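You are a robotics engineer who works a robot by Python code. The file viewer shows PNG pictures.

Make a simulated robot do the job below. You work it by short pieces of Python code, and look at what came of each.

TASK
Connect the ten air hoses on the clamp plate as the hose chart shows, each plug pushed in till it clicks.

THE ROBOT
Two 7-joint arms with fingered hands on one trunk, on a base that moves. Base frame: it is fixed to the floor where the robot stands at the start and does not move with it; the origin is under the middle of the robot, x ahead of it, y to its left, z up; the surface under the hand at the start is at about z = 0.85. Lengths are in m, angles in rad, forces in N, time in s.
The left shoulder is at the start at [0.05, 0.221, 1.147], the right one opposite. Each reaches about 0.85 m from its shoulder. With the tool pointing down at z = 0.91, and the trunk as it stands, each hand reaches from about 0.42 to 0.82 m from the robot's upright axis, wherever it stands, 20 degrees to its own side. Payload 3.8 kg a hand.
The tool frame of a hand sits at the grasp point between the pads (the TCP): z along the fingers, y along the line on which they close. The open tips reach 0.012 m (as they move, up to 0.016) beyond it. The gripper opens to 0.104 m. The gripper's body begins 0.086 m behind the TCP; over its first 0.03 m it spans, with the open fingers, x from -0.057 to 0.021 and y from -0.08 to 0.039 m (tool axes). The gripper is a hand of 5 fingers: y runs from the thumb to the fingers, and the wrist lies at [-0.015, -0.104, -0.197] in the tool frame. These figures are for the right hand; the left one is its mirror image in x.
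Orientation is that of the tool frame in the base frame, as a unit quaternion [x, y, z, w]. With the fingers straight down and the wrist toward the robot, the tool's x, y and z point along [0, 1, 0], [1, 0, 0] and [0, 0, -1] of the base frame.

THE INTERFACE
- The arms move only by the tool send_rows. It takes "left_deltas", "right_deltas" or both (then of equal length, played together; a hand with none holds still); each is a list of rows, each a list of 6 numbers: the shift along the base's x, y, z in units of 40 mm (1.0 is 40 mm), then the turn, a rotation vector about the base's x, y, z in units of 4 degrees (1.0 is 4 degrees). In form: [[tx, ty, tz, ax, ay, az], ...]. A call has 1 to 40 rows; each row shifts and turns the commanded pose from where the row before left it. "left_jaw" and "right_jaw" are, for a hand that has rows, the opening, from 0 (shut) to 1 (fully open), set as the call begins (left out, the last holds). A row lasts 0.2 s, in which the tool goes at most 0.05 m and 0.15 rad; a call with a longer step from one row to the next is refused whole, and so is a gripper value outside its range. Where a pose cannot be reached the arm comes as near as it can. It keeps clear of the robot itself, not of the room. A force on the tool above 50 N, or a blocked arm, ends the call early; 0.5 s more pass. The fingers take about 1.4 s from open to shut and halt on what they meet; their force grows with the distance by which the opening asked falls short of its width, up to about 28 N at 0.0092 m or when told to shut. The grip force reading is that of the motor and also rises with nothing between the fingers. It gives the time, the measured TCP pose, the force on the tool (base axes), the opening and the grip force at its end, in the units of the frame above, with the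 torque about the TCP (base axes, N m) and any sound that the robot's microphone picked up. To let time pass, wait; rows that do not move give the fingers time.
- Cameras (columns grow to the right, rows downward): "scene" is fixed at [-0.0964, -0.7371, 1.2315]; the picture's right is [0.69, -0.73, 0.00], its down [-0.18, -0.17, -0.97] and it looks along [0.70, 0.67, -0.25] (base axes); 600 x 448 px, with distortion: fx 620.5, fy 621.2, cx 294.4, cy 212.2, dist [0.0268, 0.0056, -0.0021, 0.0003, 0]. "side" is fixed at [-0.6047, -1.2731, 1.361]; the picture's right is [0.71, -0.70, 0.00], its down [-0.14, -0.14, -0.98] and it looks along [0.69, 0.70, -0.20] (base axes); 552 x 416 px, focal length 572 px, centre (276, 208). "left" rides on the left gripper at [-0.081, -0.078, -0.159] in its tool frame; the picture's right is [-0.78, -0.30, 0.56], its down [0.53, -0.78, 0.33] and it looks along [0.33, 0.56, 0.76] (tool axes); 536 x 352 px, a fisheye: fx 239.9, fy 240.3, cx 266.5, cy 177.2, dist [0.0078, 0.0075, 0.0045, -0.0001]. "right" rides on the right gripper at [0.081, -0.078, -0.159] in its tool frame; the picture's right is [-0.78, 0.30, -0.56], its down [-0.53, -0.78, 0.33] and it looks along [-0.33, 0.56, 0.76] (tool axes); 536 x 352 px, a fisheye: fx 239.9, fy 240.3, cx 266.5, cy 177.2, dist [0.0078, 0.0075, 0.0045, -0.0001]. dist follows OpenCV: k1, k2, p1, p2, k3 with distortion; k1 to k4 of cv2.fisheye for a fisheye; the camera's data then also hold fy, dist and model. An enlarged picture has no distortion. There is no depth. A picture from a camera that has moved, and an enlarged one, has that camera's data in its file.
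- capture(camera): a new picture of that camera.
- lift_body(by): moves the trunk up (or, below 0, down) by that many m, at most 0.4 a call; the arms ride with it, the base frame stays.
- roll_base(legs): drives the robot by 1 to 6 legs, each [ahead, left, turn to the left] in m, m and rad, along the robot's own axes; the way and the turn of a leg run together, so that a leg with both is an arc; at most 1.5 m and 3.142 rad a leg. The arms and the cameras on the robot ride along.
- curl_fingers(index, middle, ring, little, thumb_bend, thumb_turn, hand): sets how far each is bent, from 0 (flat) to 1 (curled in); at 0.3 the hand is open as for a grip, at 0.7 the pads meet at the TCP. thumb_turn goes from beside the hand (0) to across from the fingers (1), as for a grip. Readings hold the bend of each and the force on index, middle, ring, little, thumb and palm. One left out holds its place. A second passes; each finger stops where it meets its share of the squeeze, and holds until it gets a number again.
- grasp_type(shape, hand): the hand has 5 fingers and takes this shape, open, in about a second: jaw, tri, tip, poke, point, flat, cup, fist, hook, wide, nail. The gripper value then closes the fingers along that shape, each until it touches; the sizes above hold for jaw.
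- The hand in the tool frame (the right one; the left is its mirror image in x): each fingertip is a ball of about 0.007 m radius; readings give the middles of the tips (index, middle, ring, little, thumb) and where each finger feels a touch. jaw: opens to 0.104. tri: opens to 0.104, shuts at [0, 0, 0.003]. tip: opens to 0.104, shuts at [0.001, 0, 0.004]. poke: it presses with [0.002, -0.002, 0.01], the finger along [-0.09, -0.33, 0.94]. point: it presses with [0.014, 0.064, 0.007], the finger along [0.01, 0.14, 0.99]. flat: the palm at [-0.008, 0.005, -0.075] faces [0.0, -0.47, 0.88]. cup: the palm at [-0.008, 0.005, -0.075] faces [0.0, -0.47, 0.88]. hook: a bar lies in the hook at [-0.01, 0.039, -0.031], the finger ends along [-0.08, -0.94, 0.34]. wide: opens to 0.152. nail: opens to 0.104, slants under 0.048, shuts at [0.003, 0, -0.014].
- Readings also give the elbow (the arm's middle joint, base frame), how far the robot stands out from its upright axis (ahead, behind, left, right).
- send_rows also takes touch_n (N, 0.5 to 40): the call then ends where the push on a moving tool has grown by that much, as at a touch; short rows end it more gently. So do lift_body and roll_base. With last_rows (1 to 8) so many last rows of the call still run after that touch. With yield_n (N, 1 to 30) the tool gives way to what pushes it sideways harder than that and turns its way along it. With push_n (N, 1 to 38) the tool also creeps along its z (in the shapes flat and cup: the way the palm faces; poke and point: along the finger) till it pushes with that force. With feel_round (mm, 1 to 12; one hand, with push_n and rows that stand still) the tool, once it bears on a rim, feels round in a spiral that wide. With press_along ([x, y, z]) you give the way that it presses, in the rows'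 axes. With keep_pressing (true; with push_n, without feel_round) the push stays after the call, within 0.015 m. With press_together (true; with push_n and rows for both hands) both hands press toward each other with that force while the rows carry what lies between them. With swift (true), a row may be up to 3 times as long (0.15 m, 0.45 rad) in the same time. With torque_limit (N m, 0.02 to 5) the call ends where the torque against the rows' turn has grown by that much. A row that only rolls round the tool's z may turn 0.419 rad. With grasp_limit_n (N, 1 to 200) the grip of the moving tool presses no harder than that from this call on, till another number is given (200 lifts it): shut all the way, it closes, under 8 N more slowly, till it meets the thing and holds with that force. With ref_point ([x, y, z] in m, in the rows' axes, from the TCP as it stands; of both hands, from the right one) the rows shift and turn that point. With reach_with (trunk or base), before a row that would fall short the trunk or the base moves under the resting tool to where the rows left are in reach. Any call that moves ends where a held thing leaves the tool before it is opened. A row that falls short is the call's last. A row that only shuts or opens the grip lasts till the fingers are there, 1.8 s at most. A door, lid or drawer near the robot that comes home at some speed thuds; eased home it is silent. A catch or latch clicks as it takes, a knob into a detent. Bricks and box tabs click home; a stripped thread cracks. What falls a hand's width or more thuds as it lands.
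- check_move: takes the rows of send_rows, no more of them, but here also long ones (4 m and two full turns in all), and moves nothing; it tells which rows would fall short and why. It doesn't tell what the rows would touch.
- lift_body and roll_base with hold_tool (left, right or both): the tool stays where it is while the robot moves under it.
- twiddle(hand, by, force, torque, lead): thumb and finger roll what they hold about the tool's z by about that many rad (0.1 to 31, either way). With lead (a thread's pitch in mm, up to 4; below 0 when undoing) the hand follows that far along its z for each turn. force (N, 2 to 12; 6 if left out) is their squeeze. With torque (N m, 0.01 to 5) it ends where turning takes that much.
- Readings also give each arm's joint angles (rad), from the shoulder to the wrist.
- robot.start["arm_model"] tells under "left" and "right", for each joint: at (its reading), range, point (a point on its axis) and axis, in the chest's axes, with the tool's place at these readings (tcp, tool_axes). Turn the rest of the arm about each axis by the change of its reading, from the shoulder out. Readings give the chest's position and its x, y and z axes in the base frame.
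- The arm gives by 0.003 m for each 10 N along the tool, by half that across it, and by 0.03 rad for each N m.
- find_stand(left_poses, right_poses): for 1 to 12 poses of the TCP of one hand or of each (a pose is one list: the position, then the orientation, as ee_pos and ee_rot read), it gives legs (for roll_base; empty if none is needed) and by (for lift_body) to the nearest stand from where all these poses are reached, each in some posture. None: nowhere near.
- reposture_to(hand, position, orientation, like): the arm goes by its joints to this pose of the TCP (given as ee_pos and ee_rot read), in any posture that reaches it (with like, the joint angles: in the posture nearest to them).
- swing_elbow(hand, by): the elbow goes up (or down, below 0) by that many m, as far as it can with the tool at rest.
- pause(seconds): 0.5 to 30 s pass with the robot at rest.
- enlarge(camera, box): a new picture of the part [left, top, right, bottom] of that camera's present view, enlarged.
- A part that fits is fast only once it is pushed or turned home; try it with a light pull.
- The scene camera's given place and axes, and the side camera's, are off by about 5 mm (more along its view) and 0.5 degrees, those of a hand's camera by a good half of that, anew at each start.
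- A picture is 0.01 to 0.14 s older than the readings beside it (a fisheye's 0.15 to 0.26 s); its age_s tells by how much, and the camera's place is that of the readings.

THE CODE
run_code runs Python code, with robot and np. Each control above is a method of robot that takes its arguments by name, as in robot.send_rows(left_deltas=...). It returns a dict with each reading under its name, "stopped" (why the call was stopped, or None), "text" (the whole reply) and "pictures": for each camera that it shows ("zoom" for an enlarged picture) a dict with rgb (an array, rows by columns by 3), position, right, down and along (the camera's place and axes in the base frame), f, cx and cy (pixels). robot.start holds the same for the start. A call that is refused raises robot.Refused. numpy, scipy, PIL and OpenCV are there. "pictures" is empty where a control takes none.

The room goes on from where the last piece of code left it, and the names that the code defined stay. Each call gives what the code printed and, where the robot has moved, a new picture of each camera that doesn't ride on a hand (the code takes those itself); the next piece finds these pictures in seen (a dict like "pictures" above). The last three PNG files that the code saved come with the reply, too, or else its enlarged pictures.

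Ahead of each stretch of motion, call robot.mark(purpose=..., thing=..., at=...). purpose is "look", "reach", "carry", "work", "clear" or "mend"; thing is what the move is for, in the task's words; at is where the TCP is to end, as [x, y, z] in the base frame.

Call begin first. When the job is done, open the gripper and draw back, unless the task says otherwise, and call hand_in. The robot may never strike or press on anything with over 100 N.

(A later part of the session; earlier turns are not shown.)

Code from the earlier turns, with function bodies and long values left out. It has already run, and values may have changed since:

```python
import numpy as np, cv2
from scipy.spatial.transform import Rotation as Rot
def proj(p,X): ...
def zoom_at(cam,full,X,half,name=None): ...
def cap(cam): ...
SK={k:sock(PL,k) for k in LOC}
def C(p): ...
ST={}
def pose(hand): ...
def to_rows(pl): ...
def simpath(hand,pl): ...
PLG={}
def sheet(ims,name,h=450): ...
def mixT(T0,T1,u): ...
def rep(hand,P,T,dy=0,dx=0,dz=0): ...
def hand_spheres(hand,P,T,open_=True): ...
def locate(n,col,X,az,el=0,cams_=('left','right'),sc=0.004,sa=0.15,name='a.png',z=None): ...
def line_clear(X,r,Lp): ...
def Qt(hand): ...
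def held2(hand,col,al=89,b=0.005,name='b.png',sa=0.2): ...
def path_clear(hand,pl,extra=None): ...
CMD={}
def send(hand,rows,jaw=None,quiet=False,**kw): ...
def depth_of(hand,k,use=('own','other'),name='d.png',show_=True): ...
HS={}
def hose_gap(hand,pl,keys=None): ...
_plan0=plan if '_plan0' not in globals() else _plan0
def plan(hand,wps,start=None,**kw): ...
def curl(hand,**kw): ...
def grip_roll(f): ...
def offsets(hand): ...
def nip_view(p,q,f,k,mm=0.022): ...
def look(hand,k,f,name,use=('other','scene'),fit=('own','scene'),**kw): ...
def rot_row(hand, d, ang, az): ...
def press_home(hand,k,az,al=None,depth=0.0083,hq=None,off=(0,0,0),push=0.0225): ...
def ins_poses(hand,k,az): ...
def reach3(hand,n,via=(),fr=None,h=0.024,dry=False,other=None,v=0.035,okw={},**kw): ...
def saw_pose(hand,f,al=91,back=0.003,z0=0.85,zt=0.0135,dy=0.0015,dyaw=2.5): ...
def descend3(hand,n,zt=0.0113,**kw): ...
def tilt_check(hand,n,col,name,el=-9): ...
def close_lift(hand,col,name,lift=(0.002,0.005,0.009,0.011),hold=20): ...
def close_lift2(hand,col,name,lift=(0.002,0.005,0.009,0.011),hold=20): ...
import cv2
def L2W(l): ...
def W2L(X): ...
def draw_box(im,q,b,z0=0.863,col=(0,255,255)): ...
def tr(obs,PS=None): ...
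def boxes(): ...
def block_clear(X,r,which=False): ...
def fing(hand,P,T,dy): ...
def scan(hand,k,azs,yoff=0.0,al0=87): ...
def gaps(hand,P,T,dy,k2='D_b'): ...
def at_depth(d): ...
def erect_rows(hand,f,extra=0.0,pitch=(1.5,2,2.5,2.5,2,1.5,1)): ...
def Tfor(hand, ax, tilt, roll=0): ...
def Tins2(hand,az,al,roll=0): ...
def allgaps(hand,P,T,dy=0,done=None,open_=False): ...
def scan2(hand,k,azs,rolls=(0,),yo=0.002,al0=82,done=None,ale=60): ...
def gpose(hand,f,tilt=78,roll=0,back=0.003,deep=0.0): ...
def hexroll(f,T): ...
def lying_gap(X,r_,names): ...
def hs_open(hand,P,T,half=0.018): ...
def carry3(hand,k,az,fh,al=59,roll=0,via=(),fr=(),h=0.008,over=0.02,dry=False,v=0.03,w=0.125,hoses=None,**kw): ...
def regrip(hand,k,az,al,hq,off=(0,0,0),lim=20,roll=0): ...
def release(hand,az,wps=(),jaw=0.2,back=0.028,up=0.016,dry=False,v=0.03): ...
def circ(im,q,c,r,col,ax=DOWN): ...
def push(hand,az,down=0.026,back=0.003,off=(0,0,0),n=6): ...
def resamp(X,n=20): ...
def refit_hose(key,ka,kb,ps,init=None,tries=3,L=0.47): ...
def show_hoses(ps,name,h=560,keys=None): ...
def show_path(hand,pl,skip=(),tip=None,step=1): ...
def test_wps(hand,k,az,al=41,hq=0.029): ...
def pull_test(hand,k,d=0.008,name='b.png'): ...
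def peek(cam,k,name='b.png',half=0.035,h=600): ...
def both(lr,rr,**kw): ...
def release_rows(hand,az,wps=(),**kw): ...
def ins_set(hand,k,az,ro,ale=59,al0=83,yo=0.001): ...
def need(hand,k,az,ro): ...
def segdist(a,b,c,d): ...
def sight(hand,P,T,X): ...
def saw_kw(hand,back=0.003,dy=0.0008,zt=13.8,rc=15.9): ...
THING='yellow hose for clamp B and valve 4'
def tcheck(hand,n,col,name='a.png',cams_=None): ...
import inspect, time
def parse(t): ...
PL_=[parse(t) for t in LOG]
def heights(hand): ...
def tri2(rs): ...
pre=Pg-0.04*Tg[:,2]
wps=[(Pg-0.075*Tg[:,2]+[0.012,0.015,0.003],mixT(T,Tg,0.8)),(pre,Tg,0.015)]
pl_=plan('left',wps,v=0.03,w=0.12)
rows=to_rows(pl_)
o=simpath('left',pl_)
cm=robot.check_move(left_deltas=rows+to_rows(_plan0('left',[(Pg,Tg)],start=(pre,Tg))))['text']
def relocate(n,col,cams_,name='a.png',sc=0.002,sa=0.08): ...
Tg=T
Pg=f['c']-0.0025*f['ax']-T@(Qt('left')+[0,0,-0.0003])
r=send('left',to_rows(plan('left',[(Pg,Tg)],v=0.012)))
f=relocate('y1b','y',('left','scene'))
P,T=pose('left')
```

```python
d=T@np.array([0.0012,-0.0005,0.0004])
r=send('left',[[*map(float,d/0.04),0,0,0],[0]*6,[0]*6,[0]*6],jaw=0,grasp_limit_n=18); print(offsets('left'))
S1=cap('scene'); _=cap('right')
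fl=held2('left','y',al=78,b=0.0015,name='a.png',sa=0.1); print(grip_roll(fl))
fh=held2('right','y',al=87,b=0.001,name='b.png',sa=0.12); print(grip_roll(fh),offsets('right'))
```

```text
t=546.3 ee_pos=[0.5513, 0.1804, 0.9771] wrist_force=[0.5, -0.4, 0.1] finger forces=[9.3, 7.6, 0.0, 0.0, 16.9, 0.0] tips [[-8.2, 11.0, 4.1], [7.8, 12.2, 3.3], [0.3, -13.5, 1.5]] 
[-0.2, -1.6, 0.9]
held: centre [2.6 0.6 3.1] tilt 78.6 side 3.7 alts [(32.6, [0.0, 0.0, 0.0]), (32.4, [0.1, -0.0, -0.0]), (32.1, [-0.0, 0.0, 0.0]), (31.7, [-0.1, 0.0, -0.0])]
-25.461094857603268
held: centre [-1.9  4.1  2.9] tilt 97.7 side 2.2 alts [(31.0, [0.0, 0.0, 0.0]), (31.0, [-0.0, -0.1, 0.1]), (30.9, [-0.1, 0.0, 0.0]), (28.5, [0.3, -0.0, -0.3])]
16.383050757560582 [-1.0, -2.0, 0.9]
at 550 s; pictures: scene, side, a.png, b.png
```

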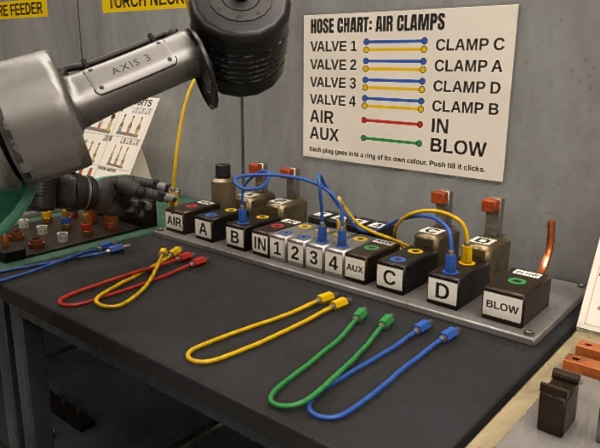

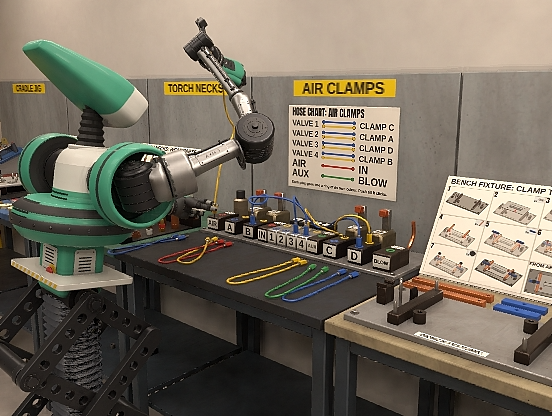

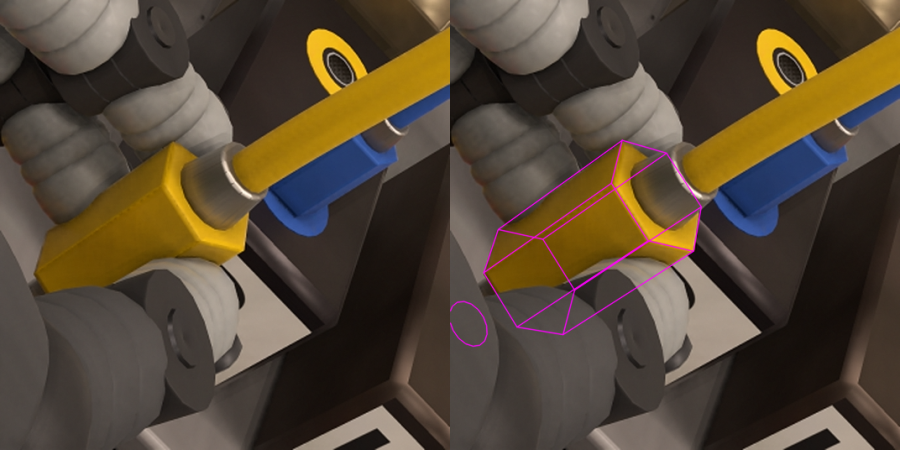

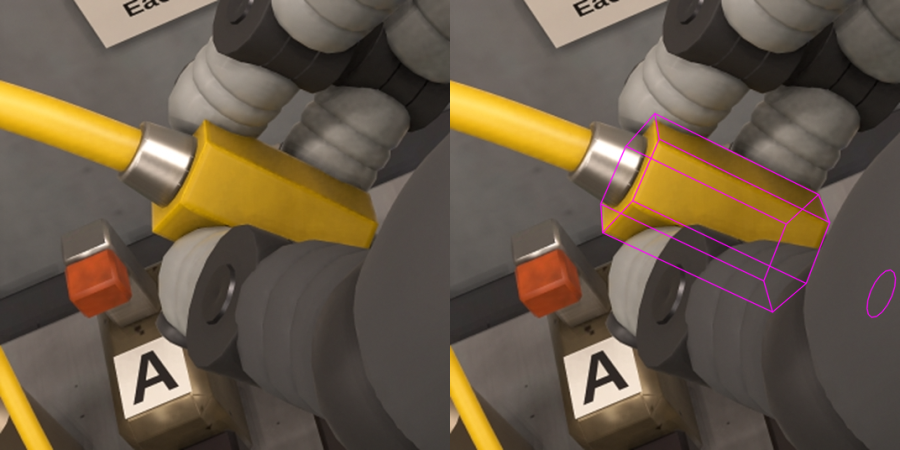

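```python
for i in range(134,196):
    d=PL_[i]; s='%d %s'%(i,d['t'])
    for h in('left','right'):
        if h+'_ee_pos' in d:
            T=Rot.from_quat(d[h+'_ee_rot']).as_matrix(); z=T[:,2]
            s+=' | %s %s az%.0f al%.0f F%s'%(h[0],np.round(d[h+'_ee_pos'],3).tolist(),np.degrees(np.arctan2(z[1],z[0])),np.degrees(np.arccos(-z[2])),d[h+'_wrist_force'])
    print(s,d.get('robot x, y, heading'),[k for k in d if 'heard' in k or 'sound' in k])
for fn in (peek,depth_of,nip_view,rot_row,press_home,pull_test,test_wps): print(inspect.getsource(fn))
```

```text
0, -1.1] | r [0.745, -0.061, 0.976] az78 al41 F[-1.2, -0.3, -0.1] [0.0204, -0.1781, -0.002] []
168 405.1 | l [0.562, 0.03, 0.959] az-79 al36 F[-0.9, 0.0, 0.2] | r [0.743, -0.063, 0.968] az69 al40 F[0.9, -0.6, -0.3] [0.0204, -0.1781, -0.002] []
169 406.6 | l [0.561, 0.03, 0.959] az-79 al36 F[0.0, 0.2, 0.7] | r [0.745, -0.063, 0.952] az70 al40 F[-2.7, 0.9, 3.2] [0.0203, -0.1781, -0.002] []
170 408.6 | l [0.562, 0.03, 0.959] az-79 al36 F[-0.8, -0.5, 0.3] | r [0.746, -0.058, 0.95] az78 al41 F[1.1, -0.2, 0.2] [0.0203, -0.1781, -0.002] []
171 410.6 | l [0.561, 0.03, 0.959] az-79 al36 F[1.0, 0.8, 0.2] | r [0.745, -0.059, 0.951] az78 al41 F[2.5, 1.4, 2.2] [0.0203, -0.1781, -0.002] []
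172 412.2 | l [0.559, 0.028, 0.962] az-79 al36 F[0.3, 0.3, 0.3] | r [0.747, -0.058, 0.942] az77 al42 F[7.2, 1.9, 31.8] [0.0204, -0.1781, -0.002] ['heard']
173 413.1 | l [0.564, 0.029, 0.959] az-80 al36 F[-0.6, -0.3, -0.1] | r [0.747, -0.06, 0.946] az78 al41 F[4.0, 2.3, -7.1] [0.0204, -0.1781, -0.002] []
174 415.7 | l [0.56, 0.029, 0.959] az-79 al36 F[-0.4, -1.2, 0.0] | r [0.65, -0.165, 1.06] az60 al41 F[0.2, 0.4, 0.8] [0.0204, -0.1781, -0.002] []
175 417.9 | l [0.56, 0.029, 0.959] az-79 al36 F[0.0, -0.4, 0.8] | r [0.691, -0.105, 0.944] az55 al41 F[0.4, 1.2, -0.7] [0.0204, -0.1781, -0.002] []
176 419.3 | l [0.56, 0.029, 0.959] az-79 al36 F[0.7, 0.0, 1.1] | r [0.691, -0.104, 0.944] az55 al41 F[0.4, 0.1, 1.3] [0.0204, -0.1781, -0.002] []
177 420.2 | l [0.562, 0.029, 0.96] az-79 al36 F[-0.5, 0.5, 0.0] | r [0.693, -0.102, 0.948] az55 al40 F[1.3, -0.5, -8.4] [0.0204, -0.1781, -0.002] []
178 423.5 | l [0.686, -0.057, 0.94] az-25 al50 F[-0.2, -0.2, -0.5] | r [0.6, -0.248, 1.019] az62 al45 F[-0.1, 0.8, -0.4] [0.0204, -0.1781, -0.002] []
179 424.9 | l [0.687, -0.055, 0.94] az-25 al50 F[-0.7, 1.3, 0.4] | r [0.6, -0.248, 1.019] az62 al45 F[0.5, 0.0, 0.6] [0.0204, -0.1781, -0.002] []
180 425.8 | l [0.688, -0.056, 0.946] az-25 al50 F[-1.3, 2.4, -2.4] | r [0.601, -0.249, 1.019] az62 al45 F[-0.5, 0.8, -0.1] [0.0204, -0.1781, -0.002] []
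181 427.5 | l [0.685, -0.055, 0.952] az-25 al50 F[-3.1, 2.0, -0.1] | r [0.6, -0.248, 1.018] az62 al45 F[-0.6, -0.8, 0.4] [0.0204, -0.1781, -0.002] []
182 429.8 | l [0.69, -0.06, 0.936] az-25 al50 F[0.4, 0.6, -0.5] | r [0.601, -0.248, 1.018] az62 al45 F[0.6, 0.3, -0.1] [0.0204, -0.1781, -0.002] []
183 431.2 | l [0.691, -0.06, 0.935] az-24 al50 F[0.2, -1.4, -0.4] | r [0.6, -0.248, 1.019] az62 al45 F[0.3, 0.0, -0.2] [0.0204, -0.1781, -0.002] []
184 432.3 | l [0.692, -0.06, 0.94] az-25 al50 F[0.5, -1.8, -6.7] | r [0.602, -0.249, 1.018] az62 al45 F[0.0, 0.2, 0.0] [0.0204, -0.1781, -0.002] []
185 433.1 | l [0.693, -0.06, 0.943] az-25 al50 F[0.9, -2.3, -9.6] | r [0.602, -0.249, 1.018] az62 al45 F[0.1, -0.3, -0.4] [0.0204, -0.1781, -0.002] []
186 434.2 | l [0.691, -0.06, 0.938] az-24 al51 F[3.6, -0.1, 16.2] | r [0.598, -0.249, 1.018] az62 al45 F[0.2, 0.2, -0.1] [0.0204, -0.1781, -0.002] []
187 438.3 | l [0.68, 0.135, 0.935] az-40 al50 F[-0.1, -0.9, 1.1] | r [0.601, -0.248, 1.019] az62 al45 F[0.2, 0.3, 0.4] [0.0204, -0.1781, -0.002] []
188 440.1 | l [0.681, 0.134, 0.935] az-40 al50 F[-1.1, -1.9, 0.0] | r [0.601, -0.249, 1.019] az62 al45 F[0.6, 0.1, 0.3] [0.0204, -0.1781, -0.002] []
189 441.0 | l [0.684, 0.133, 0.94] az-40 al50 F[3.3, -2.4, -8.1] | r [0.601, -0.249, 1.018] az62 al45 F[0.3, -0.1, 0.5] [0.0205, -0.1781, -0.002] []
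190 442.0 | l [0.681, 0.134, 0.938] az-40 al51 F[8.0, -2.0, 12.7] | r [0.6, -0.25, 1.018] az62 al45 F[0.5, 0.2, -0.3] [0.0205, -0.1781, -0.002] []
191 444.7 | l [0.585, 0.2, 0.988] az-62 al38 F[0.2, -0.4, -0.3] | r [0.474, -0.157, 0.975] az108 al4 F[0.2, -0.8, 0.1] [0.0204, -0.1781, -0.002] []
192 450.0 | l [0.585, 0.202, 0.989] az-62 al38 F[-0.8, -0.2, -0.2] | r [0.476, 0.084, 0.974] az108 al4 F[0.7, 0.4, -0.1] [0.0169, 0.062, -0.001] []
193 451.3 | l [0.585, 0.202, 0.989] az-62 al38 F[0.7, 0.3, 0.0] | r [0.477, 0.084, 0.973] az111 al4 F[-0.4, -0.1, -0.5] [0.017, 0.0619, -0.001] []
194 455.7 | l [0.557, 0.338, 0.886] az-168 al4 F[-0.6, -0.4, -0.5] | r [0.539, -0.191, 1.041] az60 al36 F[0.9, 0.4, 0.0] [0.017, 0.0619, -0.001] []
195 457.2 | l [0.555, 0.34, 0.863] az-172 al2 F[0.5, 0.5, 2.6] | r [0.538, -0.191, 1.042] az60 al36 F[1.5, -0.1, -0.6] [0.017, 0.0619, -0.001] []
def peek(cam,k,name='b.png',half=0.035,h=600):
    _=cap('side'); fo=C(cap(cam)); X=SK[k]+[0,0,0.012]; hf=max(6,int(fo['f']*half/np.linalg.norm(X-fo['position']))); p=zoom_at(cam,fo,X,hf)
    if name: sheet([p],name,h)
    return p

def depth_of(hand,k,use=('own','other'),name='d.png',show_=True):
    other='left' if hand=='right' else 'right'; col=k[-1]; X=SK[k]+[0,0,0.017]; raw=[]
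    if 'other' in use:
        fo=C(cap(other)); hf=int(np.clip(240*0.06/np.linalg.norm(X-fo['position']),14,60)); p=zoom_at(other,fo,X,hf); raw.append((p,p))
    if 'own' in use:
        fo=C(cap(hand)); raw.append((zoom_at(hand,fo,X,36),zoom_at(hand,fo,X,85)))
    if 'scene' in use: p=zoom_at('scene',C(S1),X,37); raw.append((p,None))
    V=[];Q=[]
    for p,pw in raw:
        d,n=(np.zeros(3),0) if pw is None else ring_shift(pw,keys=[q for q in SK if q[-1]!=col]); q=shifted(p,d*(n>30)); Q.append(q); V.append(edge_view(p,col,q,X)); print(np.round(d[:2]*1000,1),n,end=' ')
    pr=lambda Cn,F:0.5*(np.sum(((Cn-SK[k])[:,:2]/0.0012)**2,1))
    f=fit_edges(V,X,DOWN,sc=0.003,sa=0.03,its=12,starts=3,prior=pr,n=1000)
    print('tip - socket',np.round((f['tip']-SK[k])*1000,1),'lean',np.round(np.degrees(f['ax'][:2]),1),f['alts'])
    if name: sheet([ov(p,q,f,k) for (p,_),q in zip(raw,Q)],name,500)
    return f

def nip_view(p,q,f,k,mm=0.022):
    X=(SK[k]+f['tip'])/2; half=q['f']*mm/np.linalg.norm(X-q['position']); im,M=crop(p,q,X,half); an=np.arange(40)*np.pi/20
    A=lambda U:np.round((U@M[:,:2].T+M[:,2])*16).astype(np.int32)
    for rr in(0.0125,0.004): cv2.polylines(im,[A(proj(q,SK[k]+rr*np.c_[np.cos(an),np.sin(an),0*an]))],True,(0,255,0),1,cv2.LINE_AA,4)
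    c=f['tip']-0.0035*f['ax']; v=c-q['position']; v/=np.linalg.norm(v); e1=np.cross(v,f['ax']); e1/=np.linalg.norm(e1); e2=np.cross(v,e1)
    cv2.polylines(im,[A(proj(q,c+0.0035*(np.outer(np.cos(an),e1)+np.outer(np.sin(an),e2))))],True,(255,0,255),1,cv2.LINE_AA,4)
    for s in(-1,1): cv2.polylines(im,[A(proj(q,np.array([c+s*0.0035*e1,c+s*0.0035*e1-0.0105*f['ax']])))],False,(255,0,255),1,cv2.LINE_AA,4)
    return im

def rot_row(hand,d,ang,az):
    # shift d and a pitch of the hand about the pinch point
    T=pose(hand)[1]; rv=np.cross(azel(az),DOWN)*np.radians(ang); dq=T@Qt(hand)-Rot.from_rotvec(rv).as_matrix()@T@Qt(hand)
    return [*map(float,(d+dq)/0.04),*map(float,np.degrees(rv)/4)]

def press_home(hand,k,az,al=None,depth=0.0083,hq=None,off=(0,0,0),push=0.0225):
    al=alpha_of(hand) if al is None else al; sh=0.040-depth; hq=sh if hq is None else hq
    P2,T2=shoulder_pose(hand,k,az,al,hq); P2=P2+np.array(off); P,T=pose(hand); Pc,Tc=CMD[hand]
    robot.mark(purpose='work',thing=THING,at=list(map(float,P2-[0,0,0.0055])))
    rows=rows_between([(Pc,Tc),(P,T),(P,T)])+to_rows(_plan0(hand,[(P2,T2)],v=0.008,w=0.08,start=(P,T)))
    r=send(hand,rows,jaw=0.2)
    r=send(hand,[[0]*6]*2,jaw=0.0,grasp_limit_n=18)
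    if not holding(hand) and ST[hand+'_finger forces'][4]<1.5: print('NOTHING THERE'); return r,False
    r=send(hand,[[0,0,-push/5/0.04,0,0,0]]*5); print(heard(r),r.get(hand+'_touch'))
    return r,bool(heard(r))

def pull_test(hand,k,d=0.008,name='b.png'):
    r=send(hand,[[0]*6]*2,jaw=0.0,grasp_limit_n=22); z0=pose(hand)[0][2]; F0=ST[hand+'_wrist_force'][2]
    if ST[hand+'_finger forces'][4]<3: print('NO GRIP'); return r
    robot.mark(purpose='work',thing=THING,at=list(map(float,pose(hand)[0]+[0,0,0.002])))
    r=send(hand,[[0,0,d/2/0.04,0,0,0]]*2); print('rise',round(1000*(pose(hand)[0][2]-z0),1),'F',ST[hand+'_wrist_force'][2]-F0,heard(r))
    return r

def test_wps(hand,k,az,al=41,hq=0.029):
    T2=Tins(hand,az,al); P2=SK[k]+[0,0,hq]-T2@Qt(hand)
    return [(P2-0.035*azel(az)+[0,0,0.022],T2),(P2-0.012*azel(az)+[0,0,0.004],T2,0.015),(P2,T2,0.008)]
at 550 s; pictures: none, as the robot has not moved
```

```python
for i in list(range(109,120))+list(range(134,168)):
    d=PL_[i]; s='%d'%(i)
    for h in('left','right'):
        if h+'_ee_pos' in d:
            T=Rot.from_quat(d[h+'_ee_rot']).as_matrix(); z=T[:,2]
            s+=' | %s %s az%.0f al%.0f F%.0f'%(h[0],np.round(d[h+'_ee_pos'],3).tolist(),np.degrees(np.arctan2(z[1],z[0])),np.degrees(np.arccos(-z[2])),d[h+'_wrist_force'][2])
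    print(s,[d[k] for k in d if 'heard' in k or 'sound' in k])
for k in('3Db','3Dy'): print(k,np.round(resamp(HS[k],14),3).tolist())
for az in(45,60,70): print(az,rep('right',SK['4_y']+[0,0,0.03],Tins2('right',az,60,6)),rep('right',SK['4_y']+[0,0,0.03],Tins2('right',az,41,6)))
```

```text
109 | l [0.69, -0.069, 0.95] az-71 al60 F0 | r [0.65, -0.47, 1.041] az75 al45 F1 []
110 | l [0.689, -0.068, 0.939] az-71 al60 F2 | r [0.65, -0.471, 1.043] az75 al45 F-0 []
111 | l [0.69, -0.063, 0.937] az-71 al60 F7 | r [0.65, -0.473, 1.04] az75 al45 F-0 []
112 | l [0.687, -0.058, 0.933] az-71 al49 F7 | r [0.65, -0.472, 1.041] az75 al45 F0 []
113 | l [0.69, -0.057, 0.947] az-70 al48 F0 | r [0.65, -0.47, 1.041] az75 al45 F0 []
114 | l [0.689, -0.057, 0.947] az-70 al48 F-0 | r [0.65, -0.47, 1.041] az75 al45 F0 []
115 | l [0.689, -0.056, 0.938] az-69 al49 F16 | r [0.648, -0.471, 1.042] az75 al45 F-0 ['snap']
116 | l [0.689, -0.056, 0.942] az-70 al48 F0 | r [0.652, -0.47, 1.04] az75 al45 F0 []
117 | l [0.561, 0.03, 0.96] az-80 al36 F-0 | r [0.651, -0.471, 1.042] az75 al45 F-0 []
118 | l [0.561, 0.029, 0.961] az-80 al36 F0 | r [0.651, -0.471, 1.042] az75 al45 F0 []
119 | l [0.561, 0.029, 0.961] az-80 al36 F-0 | r [0.618, -0.424, 0.886] az180 al1 F-0 []
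134 | l [0.562, 0.028, 0.96] az-80 al36 F-0 | r [0.629, -0.423, 0.897] az-177 al5 F-0 []
135 | l [0.562, 0.028, 0.96] az-80 al36 F0 | r [0.754, -0.287, 0.95] az72 al64 F-0 []
136 | l [0.562, 0.028, 0.96] az-80 al36 F-0 | r [0.755, -0.288, 0.942] az72 al64 F6 []
137 | l [0.562, 0.029, 0.96] az-80 al36 F-0 | r [0.751, -0.286, 0.943] az67 al64 F-0 []
138 | l [0.561, 0.029, 0.96] az-80 al36 F0 | r [0.754, -0.288, 0.937] az65 al64 F0 []
139 | l [0.561, 0.028, 0.961] az-80 al36 F-1 | r [0.749, -0.301, 0.93] az64 al52 F6 []
140 | l [0.562, 0.029, 0.96] az-80 al36 F0 | r [0.757, -0.299, 0.944] az66 al48 F-1 []
141 | l [0.562, 0.029, 0.96] az-80 al36 F-1 | r [0.757, -0.3, 0.945] az66 al48 F2 []
142 | l [0.559, 0.028, 0.961] az-79 al36 F-0 | r [0.756, -0.3, 0.938] az65 al49 F19 ['snap']
143 | l [0.564, 0.029, 0.959] az-80 al36 F-0 | r [0.757, -0.3, 0.942] az66 al48 F-11 []
144 | l [0.562, 0.028, 0.96] az-80 al36 F-0 | r [0.744, -0.328, 0.954] az66 al48 F0 []
145 | l [0.562, 0.028, 0.96] az-79 al36 F-0 | r [0.648, -0.354, 0.892] az23 al34 F0 []
146 | l [0.561, 0.028, 0.96] az-79 al36 F-0 | r [0.656, -0.348, 0.873] az23 al33 F0 []
147 | l [0.561, 0.028, 0.96] az-79 al36 F0 | r [0.655, -0.346, 0.871] az23 al33 F1 []
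148 | l [0.562, 0.028, 0.96] az-80 al36 F-1 | r [0.644, -0.348, 0.888] az23 al33 F0 []
149 | l [0.561, 0.028, 0.96] az-79 al36 F-1 | r [0.744, -0.044, 0.955] az75 al59 F2 []
150 | l [0.561, 0.028, 0.96] az-79 al36 F-0 | r [0.747, -0.046, 0.942] az75 al59 F6 []
151 | l [0.561, 0.027, 0.961] az-79 al36 F-1 | r [0.745, -0.063, 0.936] az75 al49 F6 []
152 | l [0.562, 0.028, 0.961] az-79 al36 F-0 | r [0.747, -0.059, 0.947] az78 al48 F0 []
153 | l [0.561, 0.028, 0.961] az-79 al36 F0 | r [0.747, -0.059, 0.947] az78 al48 F1 []
154 | l [0.559, 0.027, 0.962] az-79 al36 F1 | r [0.746, -0.059, 0.943] az77 al49 F24 []
155 | l [0.558, 0.027, 0.962] az-79 al36 F-1 | r [0.745, -0.061, 0.941] az77 al49 F29 []
156 | l [0.558, 0.027, 0.963] az-79 al36 F-0 | r [0.746, -0.064, 0.934] az77 al50 F28 []
157 | l [0.562, 0.028, 0.961] az-79 al36 F-0 | r [0.742, -0.057, 0.95] az78 al41 F0 []
158 | l [0.562, 0.028, 0.961] az-79 al36 F-0 | r [0.742, -0.057, 0.95] az78 al41 F1 []
159 | l [0.558, 0.029, 0.96] az-79 al36 F-0 | r [0.742, -0.061, 0.941] az77 al42 F27 ['snap']
160 | l [0.562, 0.03, 0.96] az-79 al36 F-0 | r [0.744, -0.06, 0.944] az78 al41 F0 []
161 | l [0.562, 0.029, 0.961] az-79 al36 F-0 | r [0.745, -0.058, 0.949] az78 al41 F-5 []
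162 | l [0.562, 0.029, 0.96] az-79 al36 F-0 | r [0.743, -0.062, 0.958] az78 al41 F1 ['pop']
163 | l [0.562, 0.029, 0.96] az-79 al36 F0 | r [0.744, -0.062, 0.963] az78 al41 F0 []
164 | l [0.562, 0.029, 0.96] az-79 al36 F0 | r [0.746, -0.06, 0.954] az78 al41 F4 []
165 | l [0.558, 0.028, 0.961] az-79 al36 F1 | r [0.744, -0.061, 0.945] az77 al43 F29 ['snap']
166 | l [0.562, 0.029, 0.962] az-80 al36 F-0 | r [0.746, -0.06, 0.956] az78 al41 F-5 []
167 | l [0.562, 0.03, 0.959] az-79 al36 F-1 | r [0.745, -0.061, 0.976] az78 al41 F-0 []
3Db [[0.69, -0.059, 0.945], [0.684, -0.067, 0.979], [0.674, -0.068, 1.012], [0.685, -0.039, 1.019], [0.704, -0.033, 0.992], [0.718, -0.054, 0.968], [0.729, -0.087, 0.957], [0.742, -0.121, 0.956], [0.753, -0.156, 0.957], [0.758, -0.191, 0.96], [0.755, -0.227, 0.965], [0.739, -0.258, 0.973], [0.716, -0.286, 0.971], [0.703, -0.3, 0.945]]
3Dy [[0.745, -0.056, 0.945], [0.754, -0.044, 0.967], [0.775, -0.035, 0.96], [0.778, -0.054, 0.942], [0.773, -0.08, 0.943], [0.767, -0.106, 0.946], [0.764, -0.132, 0.953], [0.761, -0.157, 0.959], [0.758, -0.183, 0.966], [0.756, -0.209, 0.973], [0.753, -0.234, 0.98], [0.754, -0.261, 0.977], [0.757, -0.285, 0.969], [0.758, -0.297, 0.945]]
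45 ([0.89, 0.6, -0.77, 1.53, 0.09, -0.75, 2.01], 0.98, [0.26, -0.31, 0.98]) ([1.21, 0.62, -1.06, 1.47, 0.35, -1.06, 1.88], 0.95, [0.3, -0.31, 1.04])
60 ([1.04, 0.74, -0.95, 1.43, 0.57, -0.44, 1.7], 1.09, [0.26, -0.34, 1.02]) ([1.24, 0.7, -1.09, 1.42, 0.63, -0.8, 1.56], 1.09, [0.29, -0.33, 1.05])
70 ([1.24, 0.8, -1.22, 1.3, 1.3, -0.25, 1.11], 1.2, [0.28, -0.35, 1.05]) ([1.26, 0.72, -1.1, 1.34, 0.93, -0.67, 1.22], 1.12, [0.29, -0.33, 1.06])
at 550 s; pictures: none, as the robot has not moved
```

```python
S1=cap('scene'); D1=cap('side'); pr=cap('right'); pl=cap('left'); X=SK['4_y']+[0,0,0.03]
ims=[]
for cn,fu,hf in(('scene',S1,55),('left',pl,50)):
    p=zoom_at(cn,C(fu),X,hf); im=np.ascontiguousarray(p['rgb']).copy(); q=C(p)
    for k in('3Db','3Dy','4Bb'):
        for u in proj(q,resamp(HS[k],60)): cv2.circle(im,(int(u[0]),int(u[1])),2,(255,0,255),-1)
    ims.append(im)
sheet(ims,'a.png',600)
```

```text
at 553 s; pictures: a.png
```

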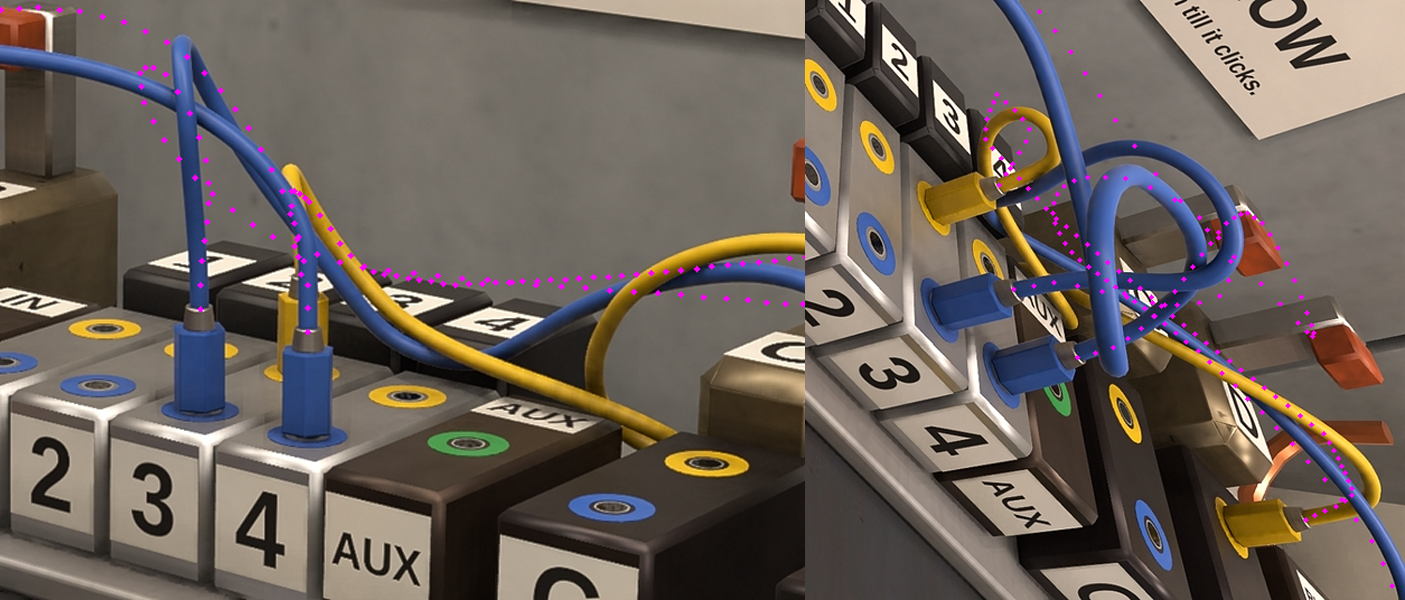

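```python
fh=held2('right','y',al=98,b=0.002,name='b.png',sa=0.1); print(grip_roll(fh))
K='4_y'; AZ=64; DEST=SK[K].copy()
HS['3Db']=np.array([[0.69,-0.059,0.945],[0.69,-0.058,0.99],[0.70,-0.04,1.015],[0.73,-0.03,0.99],[0.76,-0.055,0.945],[0.772,-0.09,0.925],[0.775,-0.15,0.94],[0.76,-0.22,0.965],[0.73,-0.27,0.973],[0.703,-0.3,0.945]]); HS['3Db']=resamp(HS['3Db'],40)
plR=carry3('right',K,AZ,fh,al=62,roll=6,via=[(0.575,-0.09,1.19),(0.665,-0.185,1.02),(0.725,-0.135,0.975)],fr=[0.5,1,1],h=0.007,over=0.012,dry=True,v=0.04)
TL=Tins2('left',-58,45,0); PLo=np.array([0.605,0.145,1.015])
camL=PLo+TL@np.array([-0.081,-0.078,-0.159]); print('cam',camL)
for k in('3_b','3_y','4_b'):
    v_=SK[K]-camL; w_=SK[k]-camL; t_=(w_[:2]@v_[:2])/(v_[:2]@v_[:2]); print(k,np.round(1000*np.cross(v_[:2]/np.linalg.norm(v_[:2]),w_[:2]),1),round((camL+t_*v_)[2],3))
plL=plan('left',[(PLo,TL)],v=0.02); print(path_clear('left',plL),hose_gap('left',plL),rep('left',PLo,TL))
```

```text
held: centre [-2.2  4.3  2.7] tilt 106.8 side 0.1 alts [(34.5, [0.0, 0.0, 0.0]), (34.1, [0.1, -0.0, -0.0]), (33.8, [0.1, -0.1, -0.1]), (33.6, [0.0, -0.0, 0.0])]
19.001417574026476
19 turn [ 4. -9.  4.] q [ 1.04  0.68 -0.94  1.36  0.71 -0.38  1.52] elbow [ 0.27 -0.32  1.01] err 0.0001 lean [-13.8 -38.2]
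[0.52  0.044 1.342] [360 391 429 413] [300, 379, 441, 554]
[0.526 0.026 1.321] [356 386 412 396] [279, 356, 418, 551]
[0.535 0.    1.293] [349 379 381 365] [250, 323, 386, 549]
[ 0.543 -0.025  1.265] [343 372 350 333] [221, 291, 356, 550]
[ 0.551 -0.05   1.236] [337 347 318 302] [196, 261, 326, 553]
[ 0.559 -0.075  1.208] [315 317 289 272] [173, 234, 299, 559]
[ 0.568 -0.099  1.179] [286 288 260 244] [153, 208, 274, 566]
[ 0.581 -0.12   1.149] [254 255 228 211] [136, 183, 248, 573]
[ 0.597 -0.138  1.119] [221 221 195 179] [120, 159, 214, 578]
[ 0.614 -0.155  1.088] [188 185 164 148] [111, 140, 177, 585]
[ 0.631 -0.172  1.057] [155 150 136 121] [107, 126, 140, 595]
[ 0.648 -0.188  1.026] [122 116 114 101] [97, 105, 104, 607]
[ 0.667 -0.193  0.999] [95 84 82 70] [80, 73, 72, 610]
[ 0.691 -0.182  0.977] [72 60 62 53] [53, 47, 44, 599]
[ 0.714 -0.158  0.959] [54 42 36 25] [25, 35, 21, 579]
[ 0.733 -0.129  0.944] [34 27 21  9] [9, 24, 5, 555]
[ 0.745 -0.103  0.932] [17 15 11  1] [0, 10, -4, 533]
[ 0.75  -0.092  0.922] [ 7  6 -3 -5] [-6, -3, -11, 524]
[ 0.75  -0.092  0.919] [ 3  2 -5 -8] [-7, -5, -10, 523]
entry [-1 -8 -3 -5]
cam [0.50962491 0.15043982 1.18470563]
3_b -14.3 0.965
3_y 27.4 0.937
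4_b -41.7 0.94
[87, 95, 106, 107, 107, 108, 110, 111] [114, 106, 95, 85, 74, 65, 58, 55] ([1.12, 0.79, -0.92, 2.05, 0.57, -1.27, 1.88], 0.46, [0.26, 0.48, 1.04])
at 556 s; pictures: b.png
```

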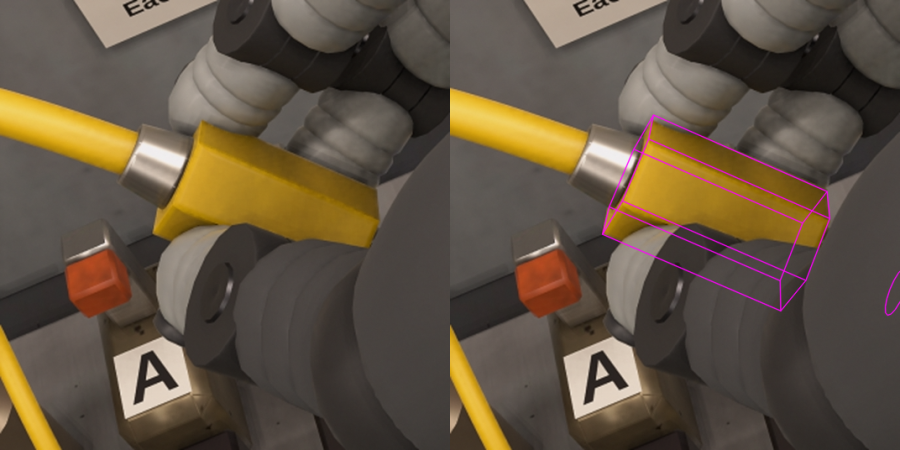

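```python
K='B_y'; AZ=-47; DEST=SK[K].copy()
fl=held2('left','y',al=78,b=0.0025,name='a.png',sa=0.1); print(grip_roll(fl))
plL=carry3('left',K,AZ,fl,al=57,roll=3,via=[(0.63,0.205,1.0),(0.70,0.175,0.985)],fr=[0.6,1],h=0.007,over=0.014,dry=True,hoses=['4Bb'])
TR=Tins2('right',52,42,0); PR=np.array([0.55,-0.085,1.06])
plR=plan('right',[(np.array([0.53,-0.02,1.22]),mixT(pose('right')[1],TR,0.4)),(PR,TR)],v=0.035); o=simpath('right',plR); print(len(plR[0]),np.round(o[-1][0],2),o[-1][-1][3],hose_gap('right',plR))
```

```text
held: centre [2.3 0.4 3.4] tilt 78.4 side 4.6 alts [(31.5, [0.0, 0.0, 0.0]), (31.5, [0.0, -0.0, -0.0]), (31.4, [-0.1, 0.0, 0.1]), (31.4, [0.0, -0.0, -0.0])]
-25.61917688747577
11 turn [20.  9. -5.] q [ 1.14  0.51 -1.09  1.5   0.14 -0.92  2.2 ] elbow [0.3  0.4  1.01] err 0.0 lean [-8.8 20.2]
[0.56  0.182 0.948] [ 96  87 116 113] [113]
[0.579 0.189 0.954] [ 85  96 105 100] [100]
[0.604 0.2   0.962] [74 83 94 88] [87]
[0.63  0.204 0.966] [69 70 83 75] [73]
[0.656 0.2   0.964] [66 58 64 54] [52]
[0.681 0.189 0.958] [61 51 45 33] [30]
[0.702 0.175 0.951] [55 45 33 20] [17]
[0.72  0.155 0.942] [34 37 26 12] [4]
[0.732 0.139 0.931] [18 31 21  8] [-2]
[0.737 0.134 0.922] [10 21 16  3] [-7]
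[0.737 0.134 0.919] [ 8 17 15  0] [-8]
entry [ 6 11  5 -7]
12 [ 1.36  1.1  -1.03  2.28  0.79 -1.36  2.03] [ 0.22159801 -0.40838053  1.1071614 ] [301, 279, 248, 219, 190, 163, 137, 113, 94, 78, 74, 75]
at 559 s; pictures: a.png
```

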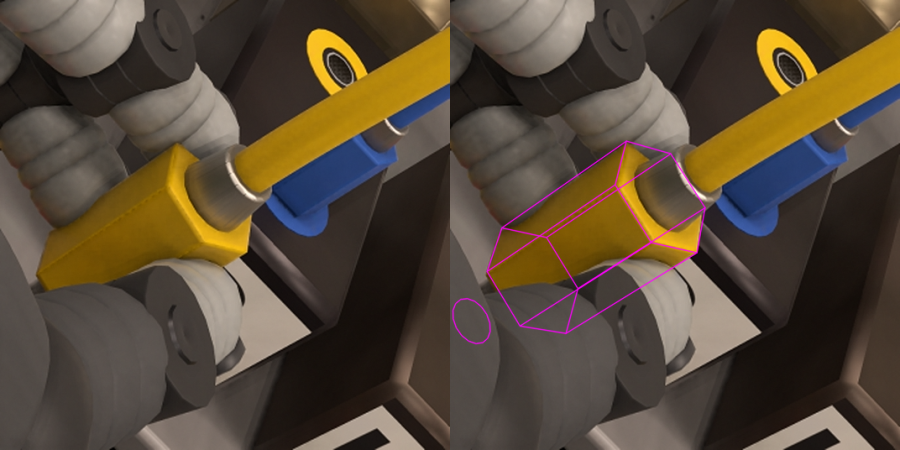

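```python
def carry_plan(hand,k,az,fh,al=59,roll=0,via=(),fr=(),h=0.008,over=0.02,v=0.03,w=0.125,nmin=1):
    P,T=pose(hand); Tt=Tins2(hand,az,al,roll); tipt=fh['ct']+0.028*fh['at']; a=Tt@fh['at']; Pt=SK[k]-a*h/(-a[2])-Tt@tipt
    wps=[(np.array(v_),mixT(T,Tt,l) if np.isscalar(l) else l) for v_,l in zip(via,fr)]+[(Pt+[0,0,over],Tt),(Pt,Tt,0.014)]
    return plan(hand,wps,v=v,w=w,nmin=nmin)
AZ=-50
plL=carry_plan('left',K,AZ,fl,al=57,roll=4,via=[(0.63,0.208,1.0),(0.70,0.178,0.985)],fr=[0.6,1],h=0.007,over=0.014,v=0.022)
print(len(plL[0]),len(plR[0]))
robot.mark(purpose='carry',thing=THING,at=list(map(float,plL[0][-1][0])))
r=both(to_rows(plL),to_rows(plR)); print(offsets('left'),offsets('right'))
S1=cap('scene'); D1=cap('side')
f=look('left',K,fl,'a.png',use=('other','scene'),fit=('own','other'))
fh=held2('right','y',al=108,b=0.002,name='b.png',sa=0.1)
```

```text
14 12
t=563.0 ee_pos=[0.7361, 0.1222, 0.9506] wrist_force=[-0.1, 1.3, 4.0] finger forces=[9.7, 8.0, 0.1, 0.0, 17.6, 0.0] tips [[-9.2, 9.3, 3.6], [8.5, 11.5, 2.7], [0.2, -12.6, 3.1]] 
t=563.0 ee_pos=[0.5501, -0.0836, 1.0602] wrist_force=[0.3, 0.0, 0.3] finger forces=[10.3, 8.0, 0.1, 0.0, 18.4, 0.1] tips [[10.3, 14.7, 5.1], [-7.8, 15.5, 5.3], [1.7, -9.1, 3.6]] 
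[0.8, 0.6, -0.1] [-0.1, -0.3, 0.6]
held: centre [ 3.6 -0.2  2.7] tilt 81.1 side 3.0 alts [(48.4, [0.0, 0.0, 0.0]), (48.0, [0.2, 0.1, 0.1])]
own shift [-0.2  0.5] 206 other [-0.7 -0.6] 221 | tip - socket (mm) [-3.4 -4.3 10. ] lean (deg) [-9.8 22.2]
held: centre [-2.9  3.9  2. ] tilt 112.2 side 2.2 alts [(38.4, [0.0, 0.0, 0.0]), (38.1, [0.0, -0.0, 0.0]), (38.0, [0.0, -0.0, -0.0]), (35.7, [-0.1, 0.5, -0.6])]
at 563 s; pictures: scene, side, a.png, b.png
```

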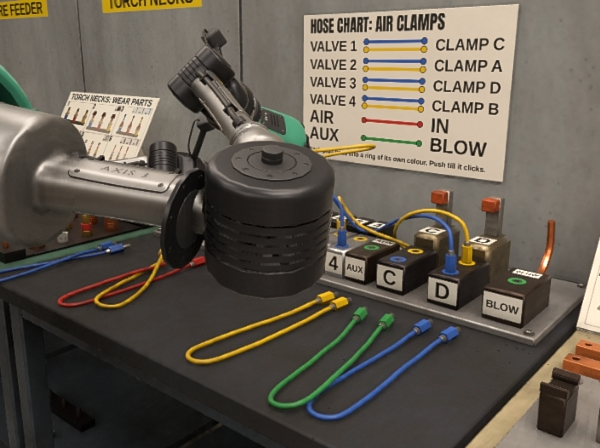

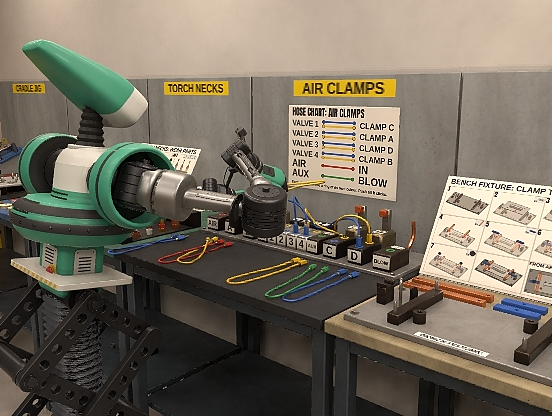

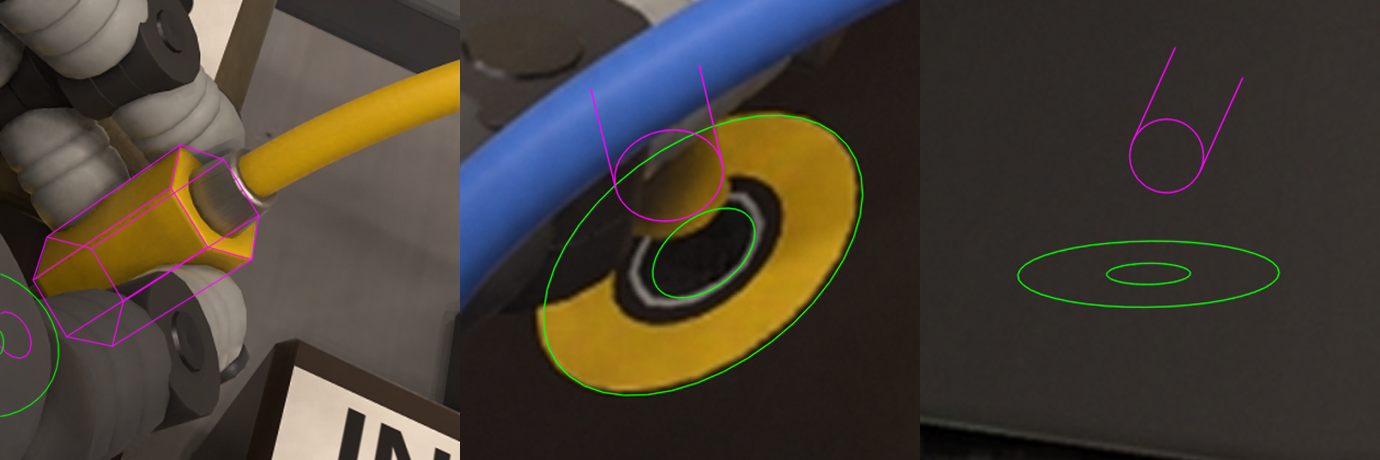

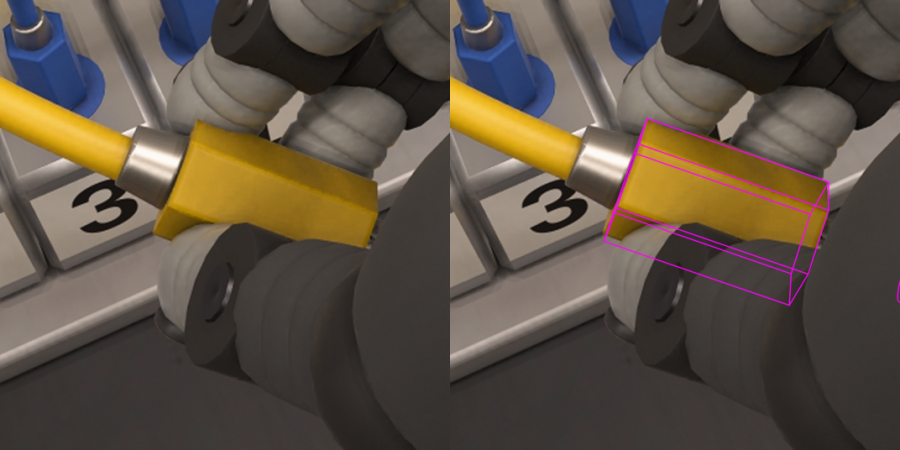

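```python
P,T=pose('left'); print(ST['left_wrist_force'],ST['left_ft_torque'],ST['left_touch'],plL[0][-1][0],P)
CMD['left']=plL[0][-1]
_=cap('side'); pr=cap('right'); pl=cap('left')
sheet([zoom_at('right',C(pr),SK['B_b']+[0.02,0,0.04],40),pl],'a.png',520)
```

```text
[-0.1, 1.3, 4.0] [-0.01, 0.22, -0.04] [[-0.0092, 0.0061, 0.0044], [0.0087, 0.008, 0.0033], None, None, [-0.0005, -0.0077, 0.003]] [0.7381626  0.12393495 0.94815584] [0.7361 0.1222 0.9506]
at 563 s; pictures: a.png
```

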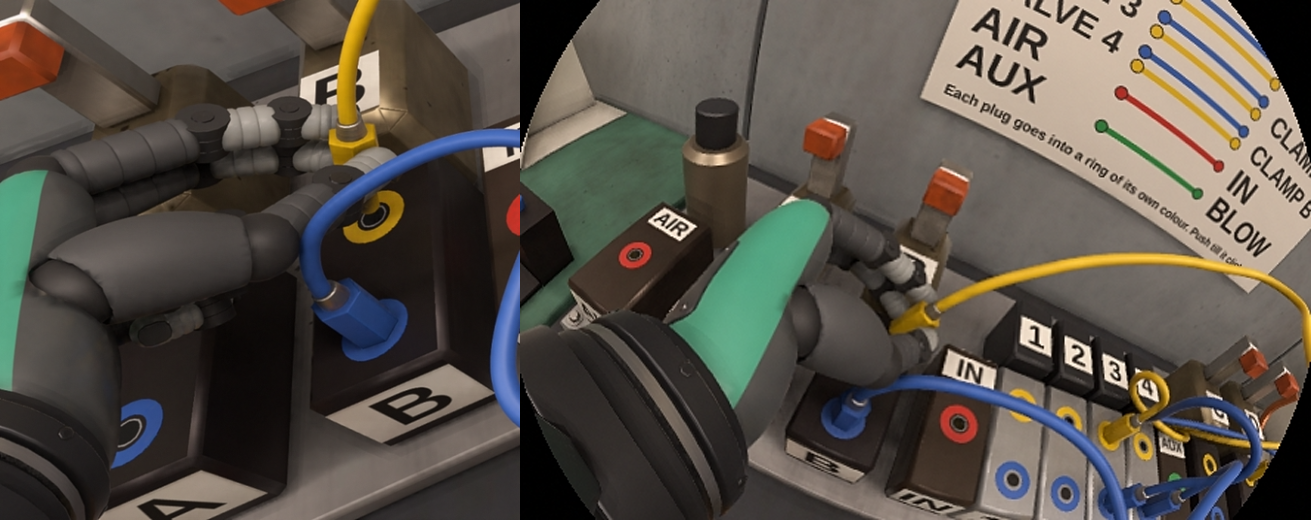

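```python
def entry_pose(hand,k,az,fh,al,roll,h):
    Tt=Tins2(hand,az,al,roll); tipt=fh['ct']+0.028*fh['at']; a=Tt@fh['at']; return SK[k]-a*h/(-a[2])-Tt@tipt,Tt
def hose_pt_gap(hand,P,T,pts,open_=False):
    X,r_=hand_spheres(hand,P,T,open_=open_); return int(1000*line_clear(X,r_,np.array(pts)))
stub=[SK['B_b']+[0,-dy,z] for dy,z in((0,0.035),(0,0.045),(0.001,0.055),(0.003,0.065),(0.008,0.075))]
print('now',allgaps('left',P,T,0.0),hose_pt_gap('left',P,T,stub))
for az in(-50,-55,-60,-65):
    for al,roll in((57,4),(57,8),(50,4),(50,8),(45,8)):
        Pe,Te=entry_pose('left',K,az,f,al,roll,-0.003); T2=Tins2('left',az,al-12,roll); P2=SK[K]+[0,0,0.022]-T2@Qt('left')
        print(az,al,roll,allgaps('left',Pe,Te,0.0),hose_pt_gap('left',Pe,Te,stub),'| erected',allgaps('left',P2,T2,0.0),hose_pt_gap('left',P2,T2,stub))
```

```text
now [13 19 15 -1] -7
-50 57 4 [ 4 12  6 -5] -4 | erected [ 7 14  8  0] 0
-50 57 8 [ 6 11  3 -9] -8 | erected [ 9 14  6 -3] -2
-50 50 4 [ 2 15 11 -3] -7 | erected [ 7 15 11  1] 0
-50 50 8 [ 4 14  7 -7] -11 | erected [ 8 14  9 -2] -3
-50 45 8 [ 2 13 11 -2] -13 | erected [ 7 14 11  0] -5
-55 57 4 [ 3 13  7 -2] 0 | erected [ 7 14 10  3] 4
-55 57 8 [ 4 12  3 -5] -4 | erected [ 8 14  7  1] 1
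-55 50 4 [ 1 15 10 -2] -3 | erected [ 6 15 12  4] 2
-55 50 8 [ 3 14  7 -6] -6 | erected [ 7 14  9  0] 0
-55 45 8 [ 2 13 10 -4] -9 | erected [ 7 14 11  1] -1
-60 57 4 [ 1 12  8  1] 2 | erected [ 5 14 11  6] 7
-60 57 8 [ 3 13  4 -2] 0 | erected [ 5 14  9  4] 5
-60 50 4 [ 0 15 10  1] 0 | erected [ 5 15 13  6] 6
-60 50 8 [ 2 14  6 -4] -3 | erected [ 6 14 10  3] 3
-60 45 8 [ 1 13  9 -3] -5 | erected [ 6 14 12  3] 2
-65 57 4 [ 0 11  9  5] 5 | erected [ 2 14 13 10] 11
-65 57 8 [ 3 12  6  2] 2 | erected [ 3 14 11  8] 9
-65 50 4 [-1 15 11  3] 3 | erected [ 3 15 14  9] 9
-65 50 8 [ 2 14  7 -1] 0 | erected [ 4 14 12  6] 7
-65 45 8 [ 1 13  8 -1] -1 | erected [ 5 14 12  5] 5
at 563 s; pictures: none, as the robot has not moved
```

```python
AZ=-61
Pe,Te=entry_pose('left',K,AZ,f,57,5,0.007)
robot.mark(purpose='carry',thing=THING,at=list(map(float,Pe)))
r=send('left',to_rows(plan('left',[(Pe,Te)],v=0.008,w=0.08))); print(ST['left_ft_torque'],Pe)
f=look('left',K,f,'a.png',use=('other',),fit=('own','other'))
```

```text
t=564.3 ee_pos=[0.7376, 0.1213, 0.9473] wrist_force=[0.3, 0.4, 0.1] finger forces=[9.3, 8.4, 0.0, 0.0, 17.8, 0.0] tips [[-9.2, 9.3, 3.6], [8.5, 11.5, 2.7], [0.5, -12.7, 2.6]] 
[-0.01, -0.04, -0.05] [0.7380414  0.12145722 0.9484841 ]
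held: centre [3.6 0.4 3.5] tilt 82.1 side 4.6 alts [(29.4, [0.0, 0.0, 0.0]), (28.9, [-0.1, 0.0, 0.0])]
own shift [ 0. -0.] 298 other [-0.1 -1. ] 240 | tip - socket (mm) [ 1.7 -3.3  6.7] lean (deg) [-3.7 25.7]
at 564 s; pictures: scene, side, a.png
```

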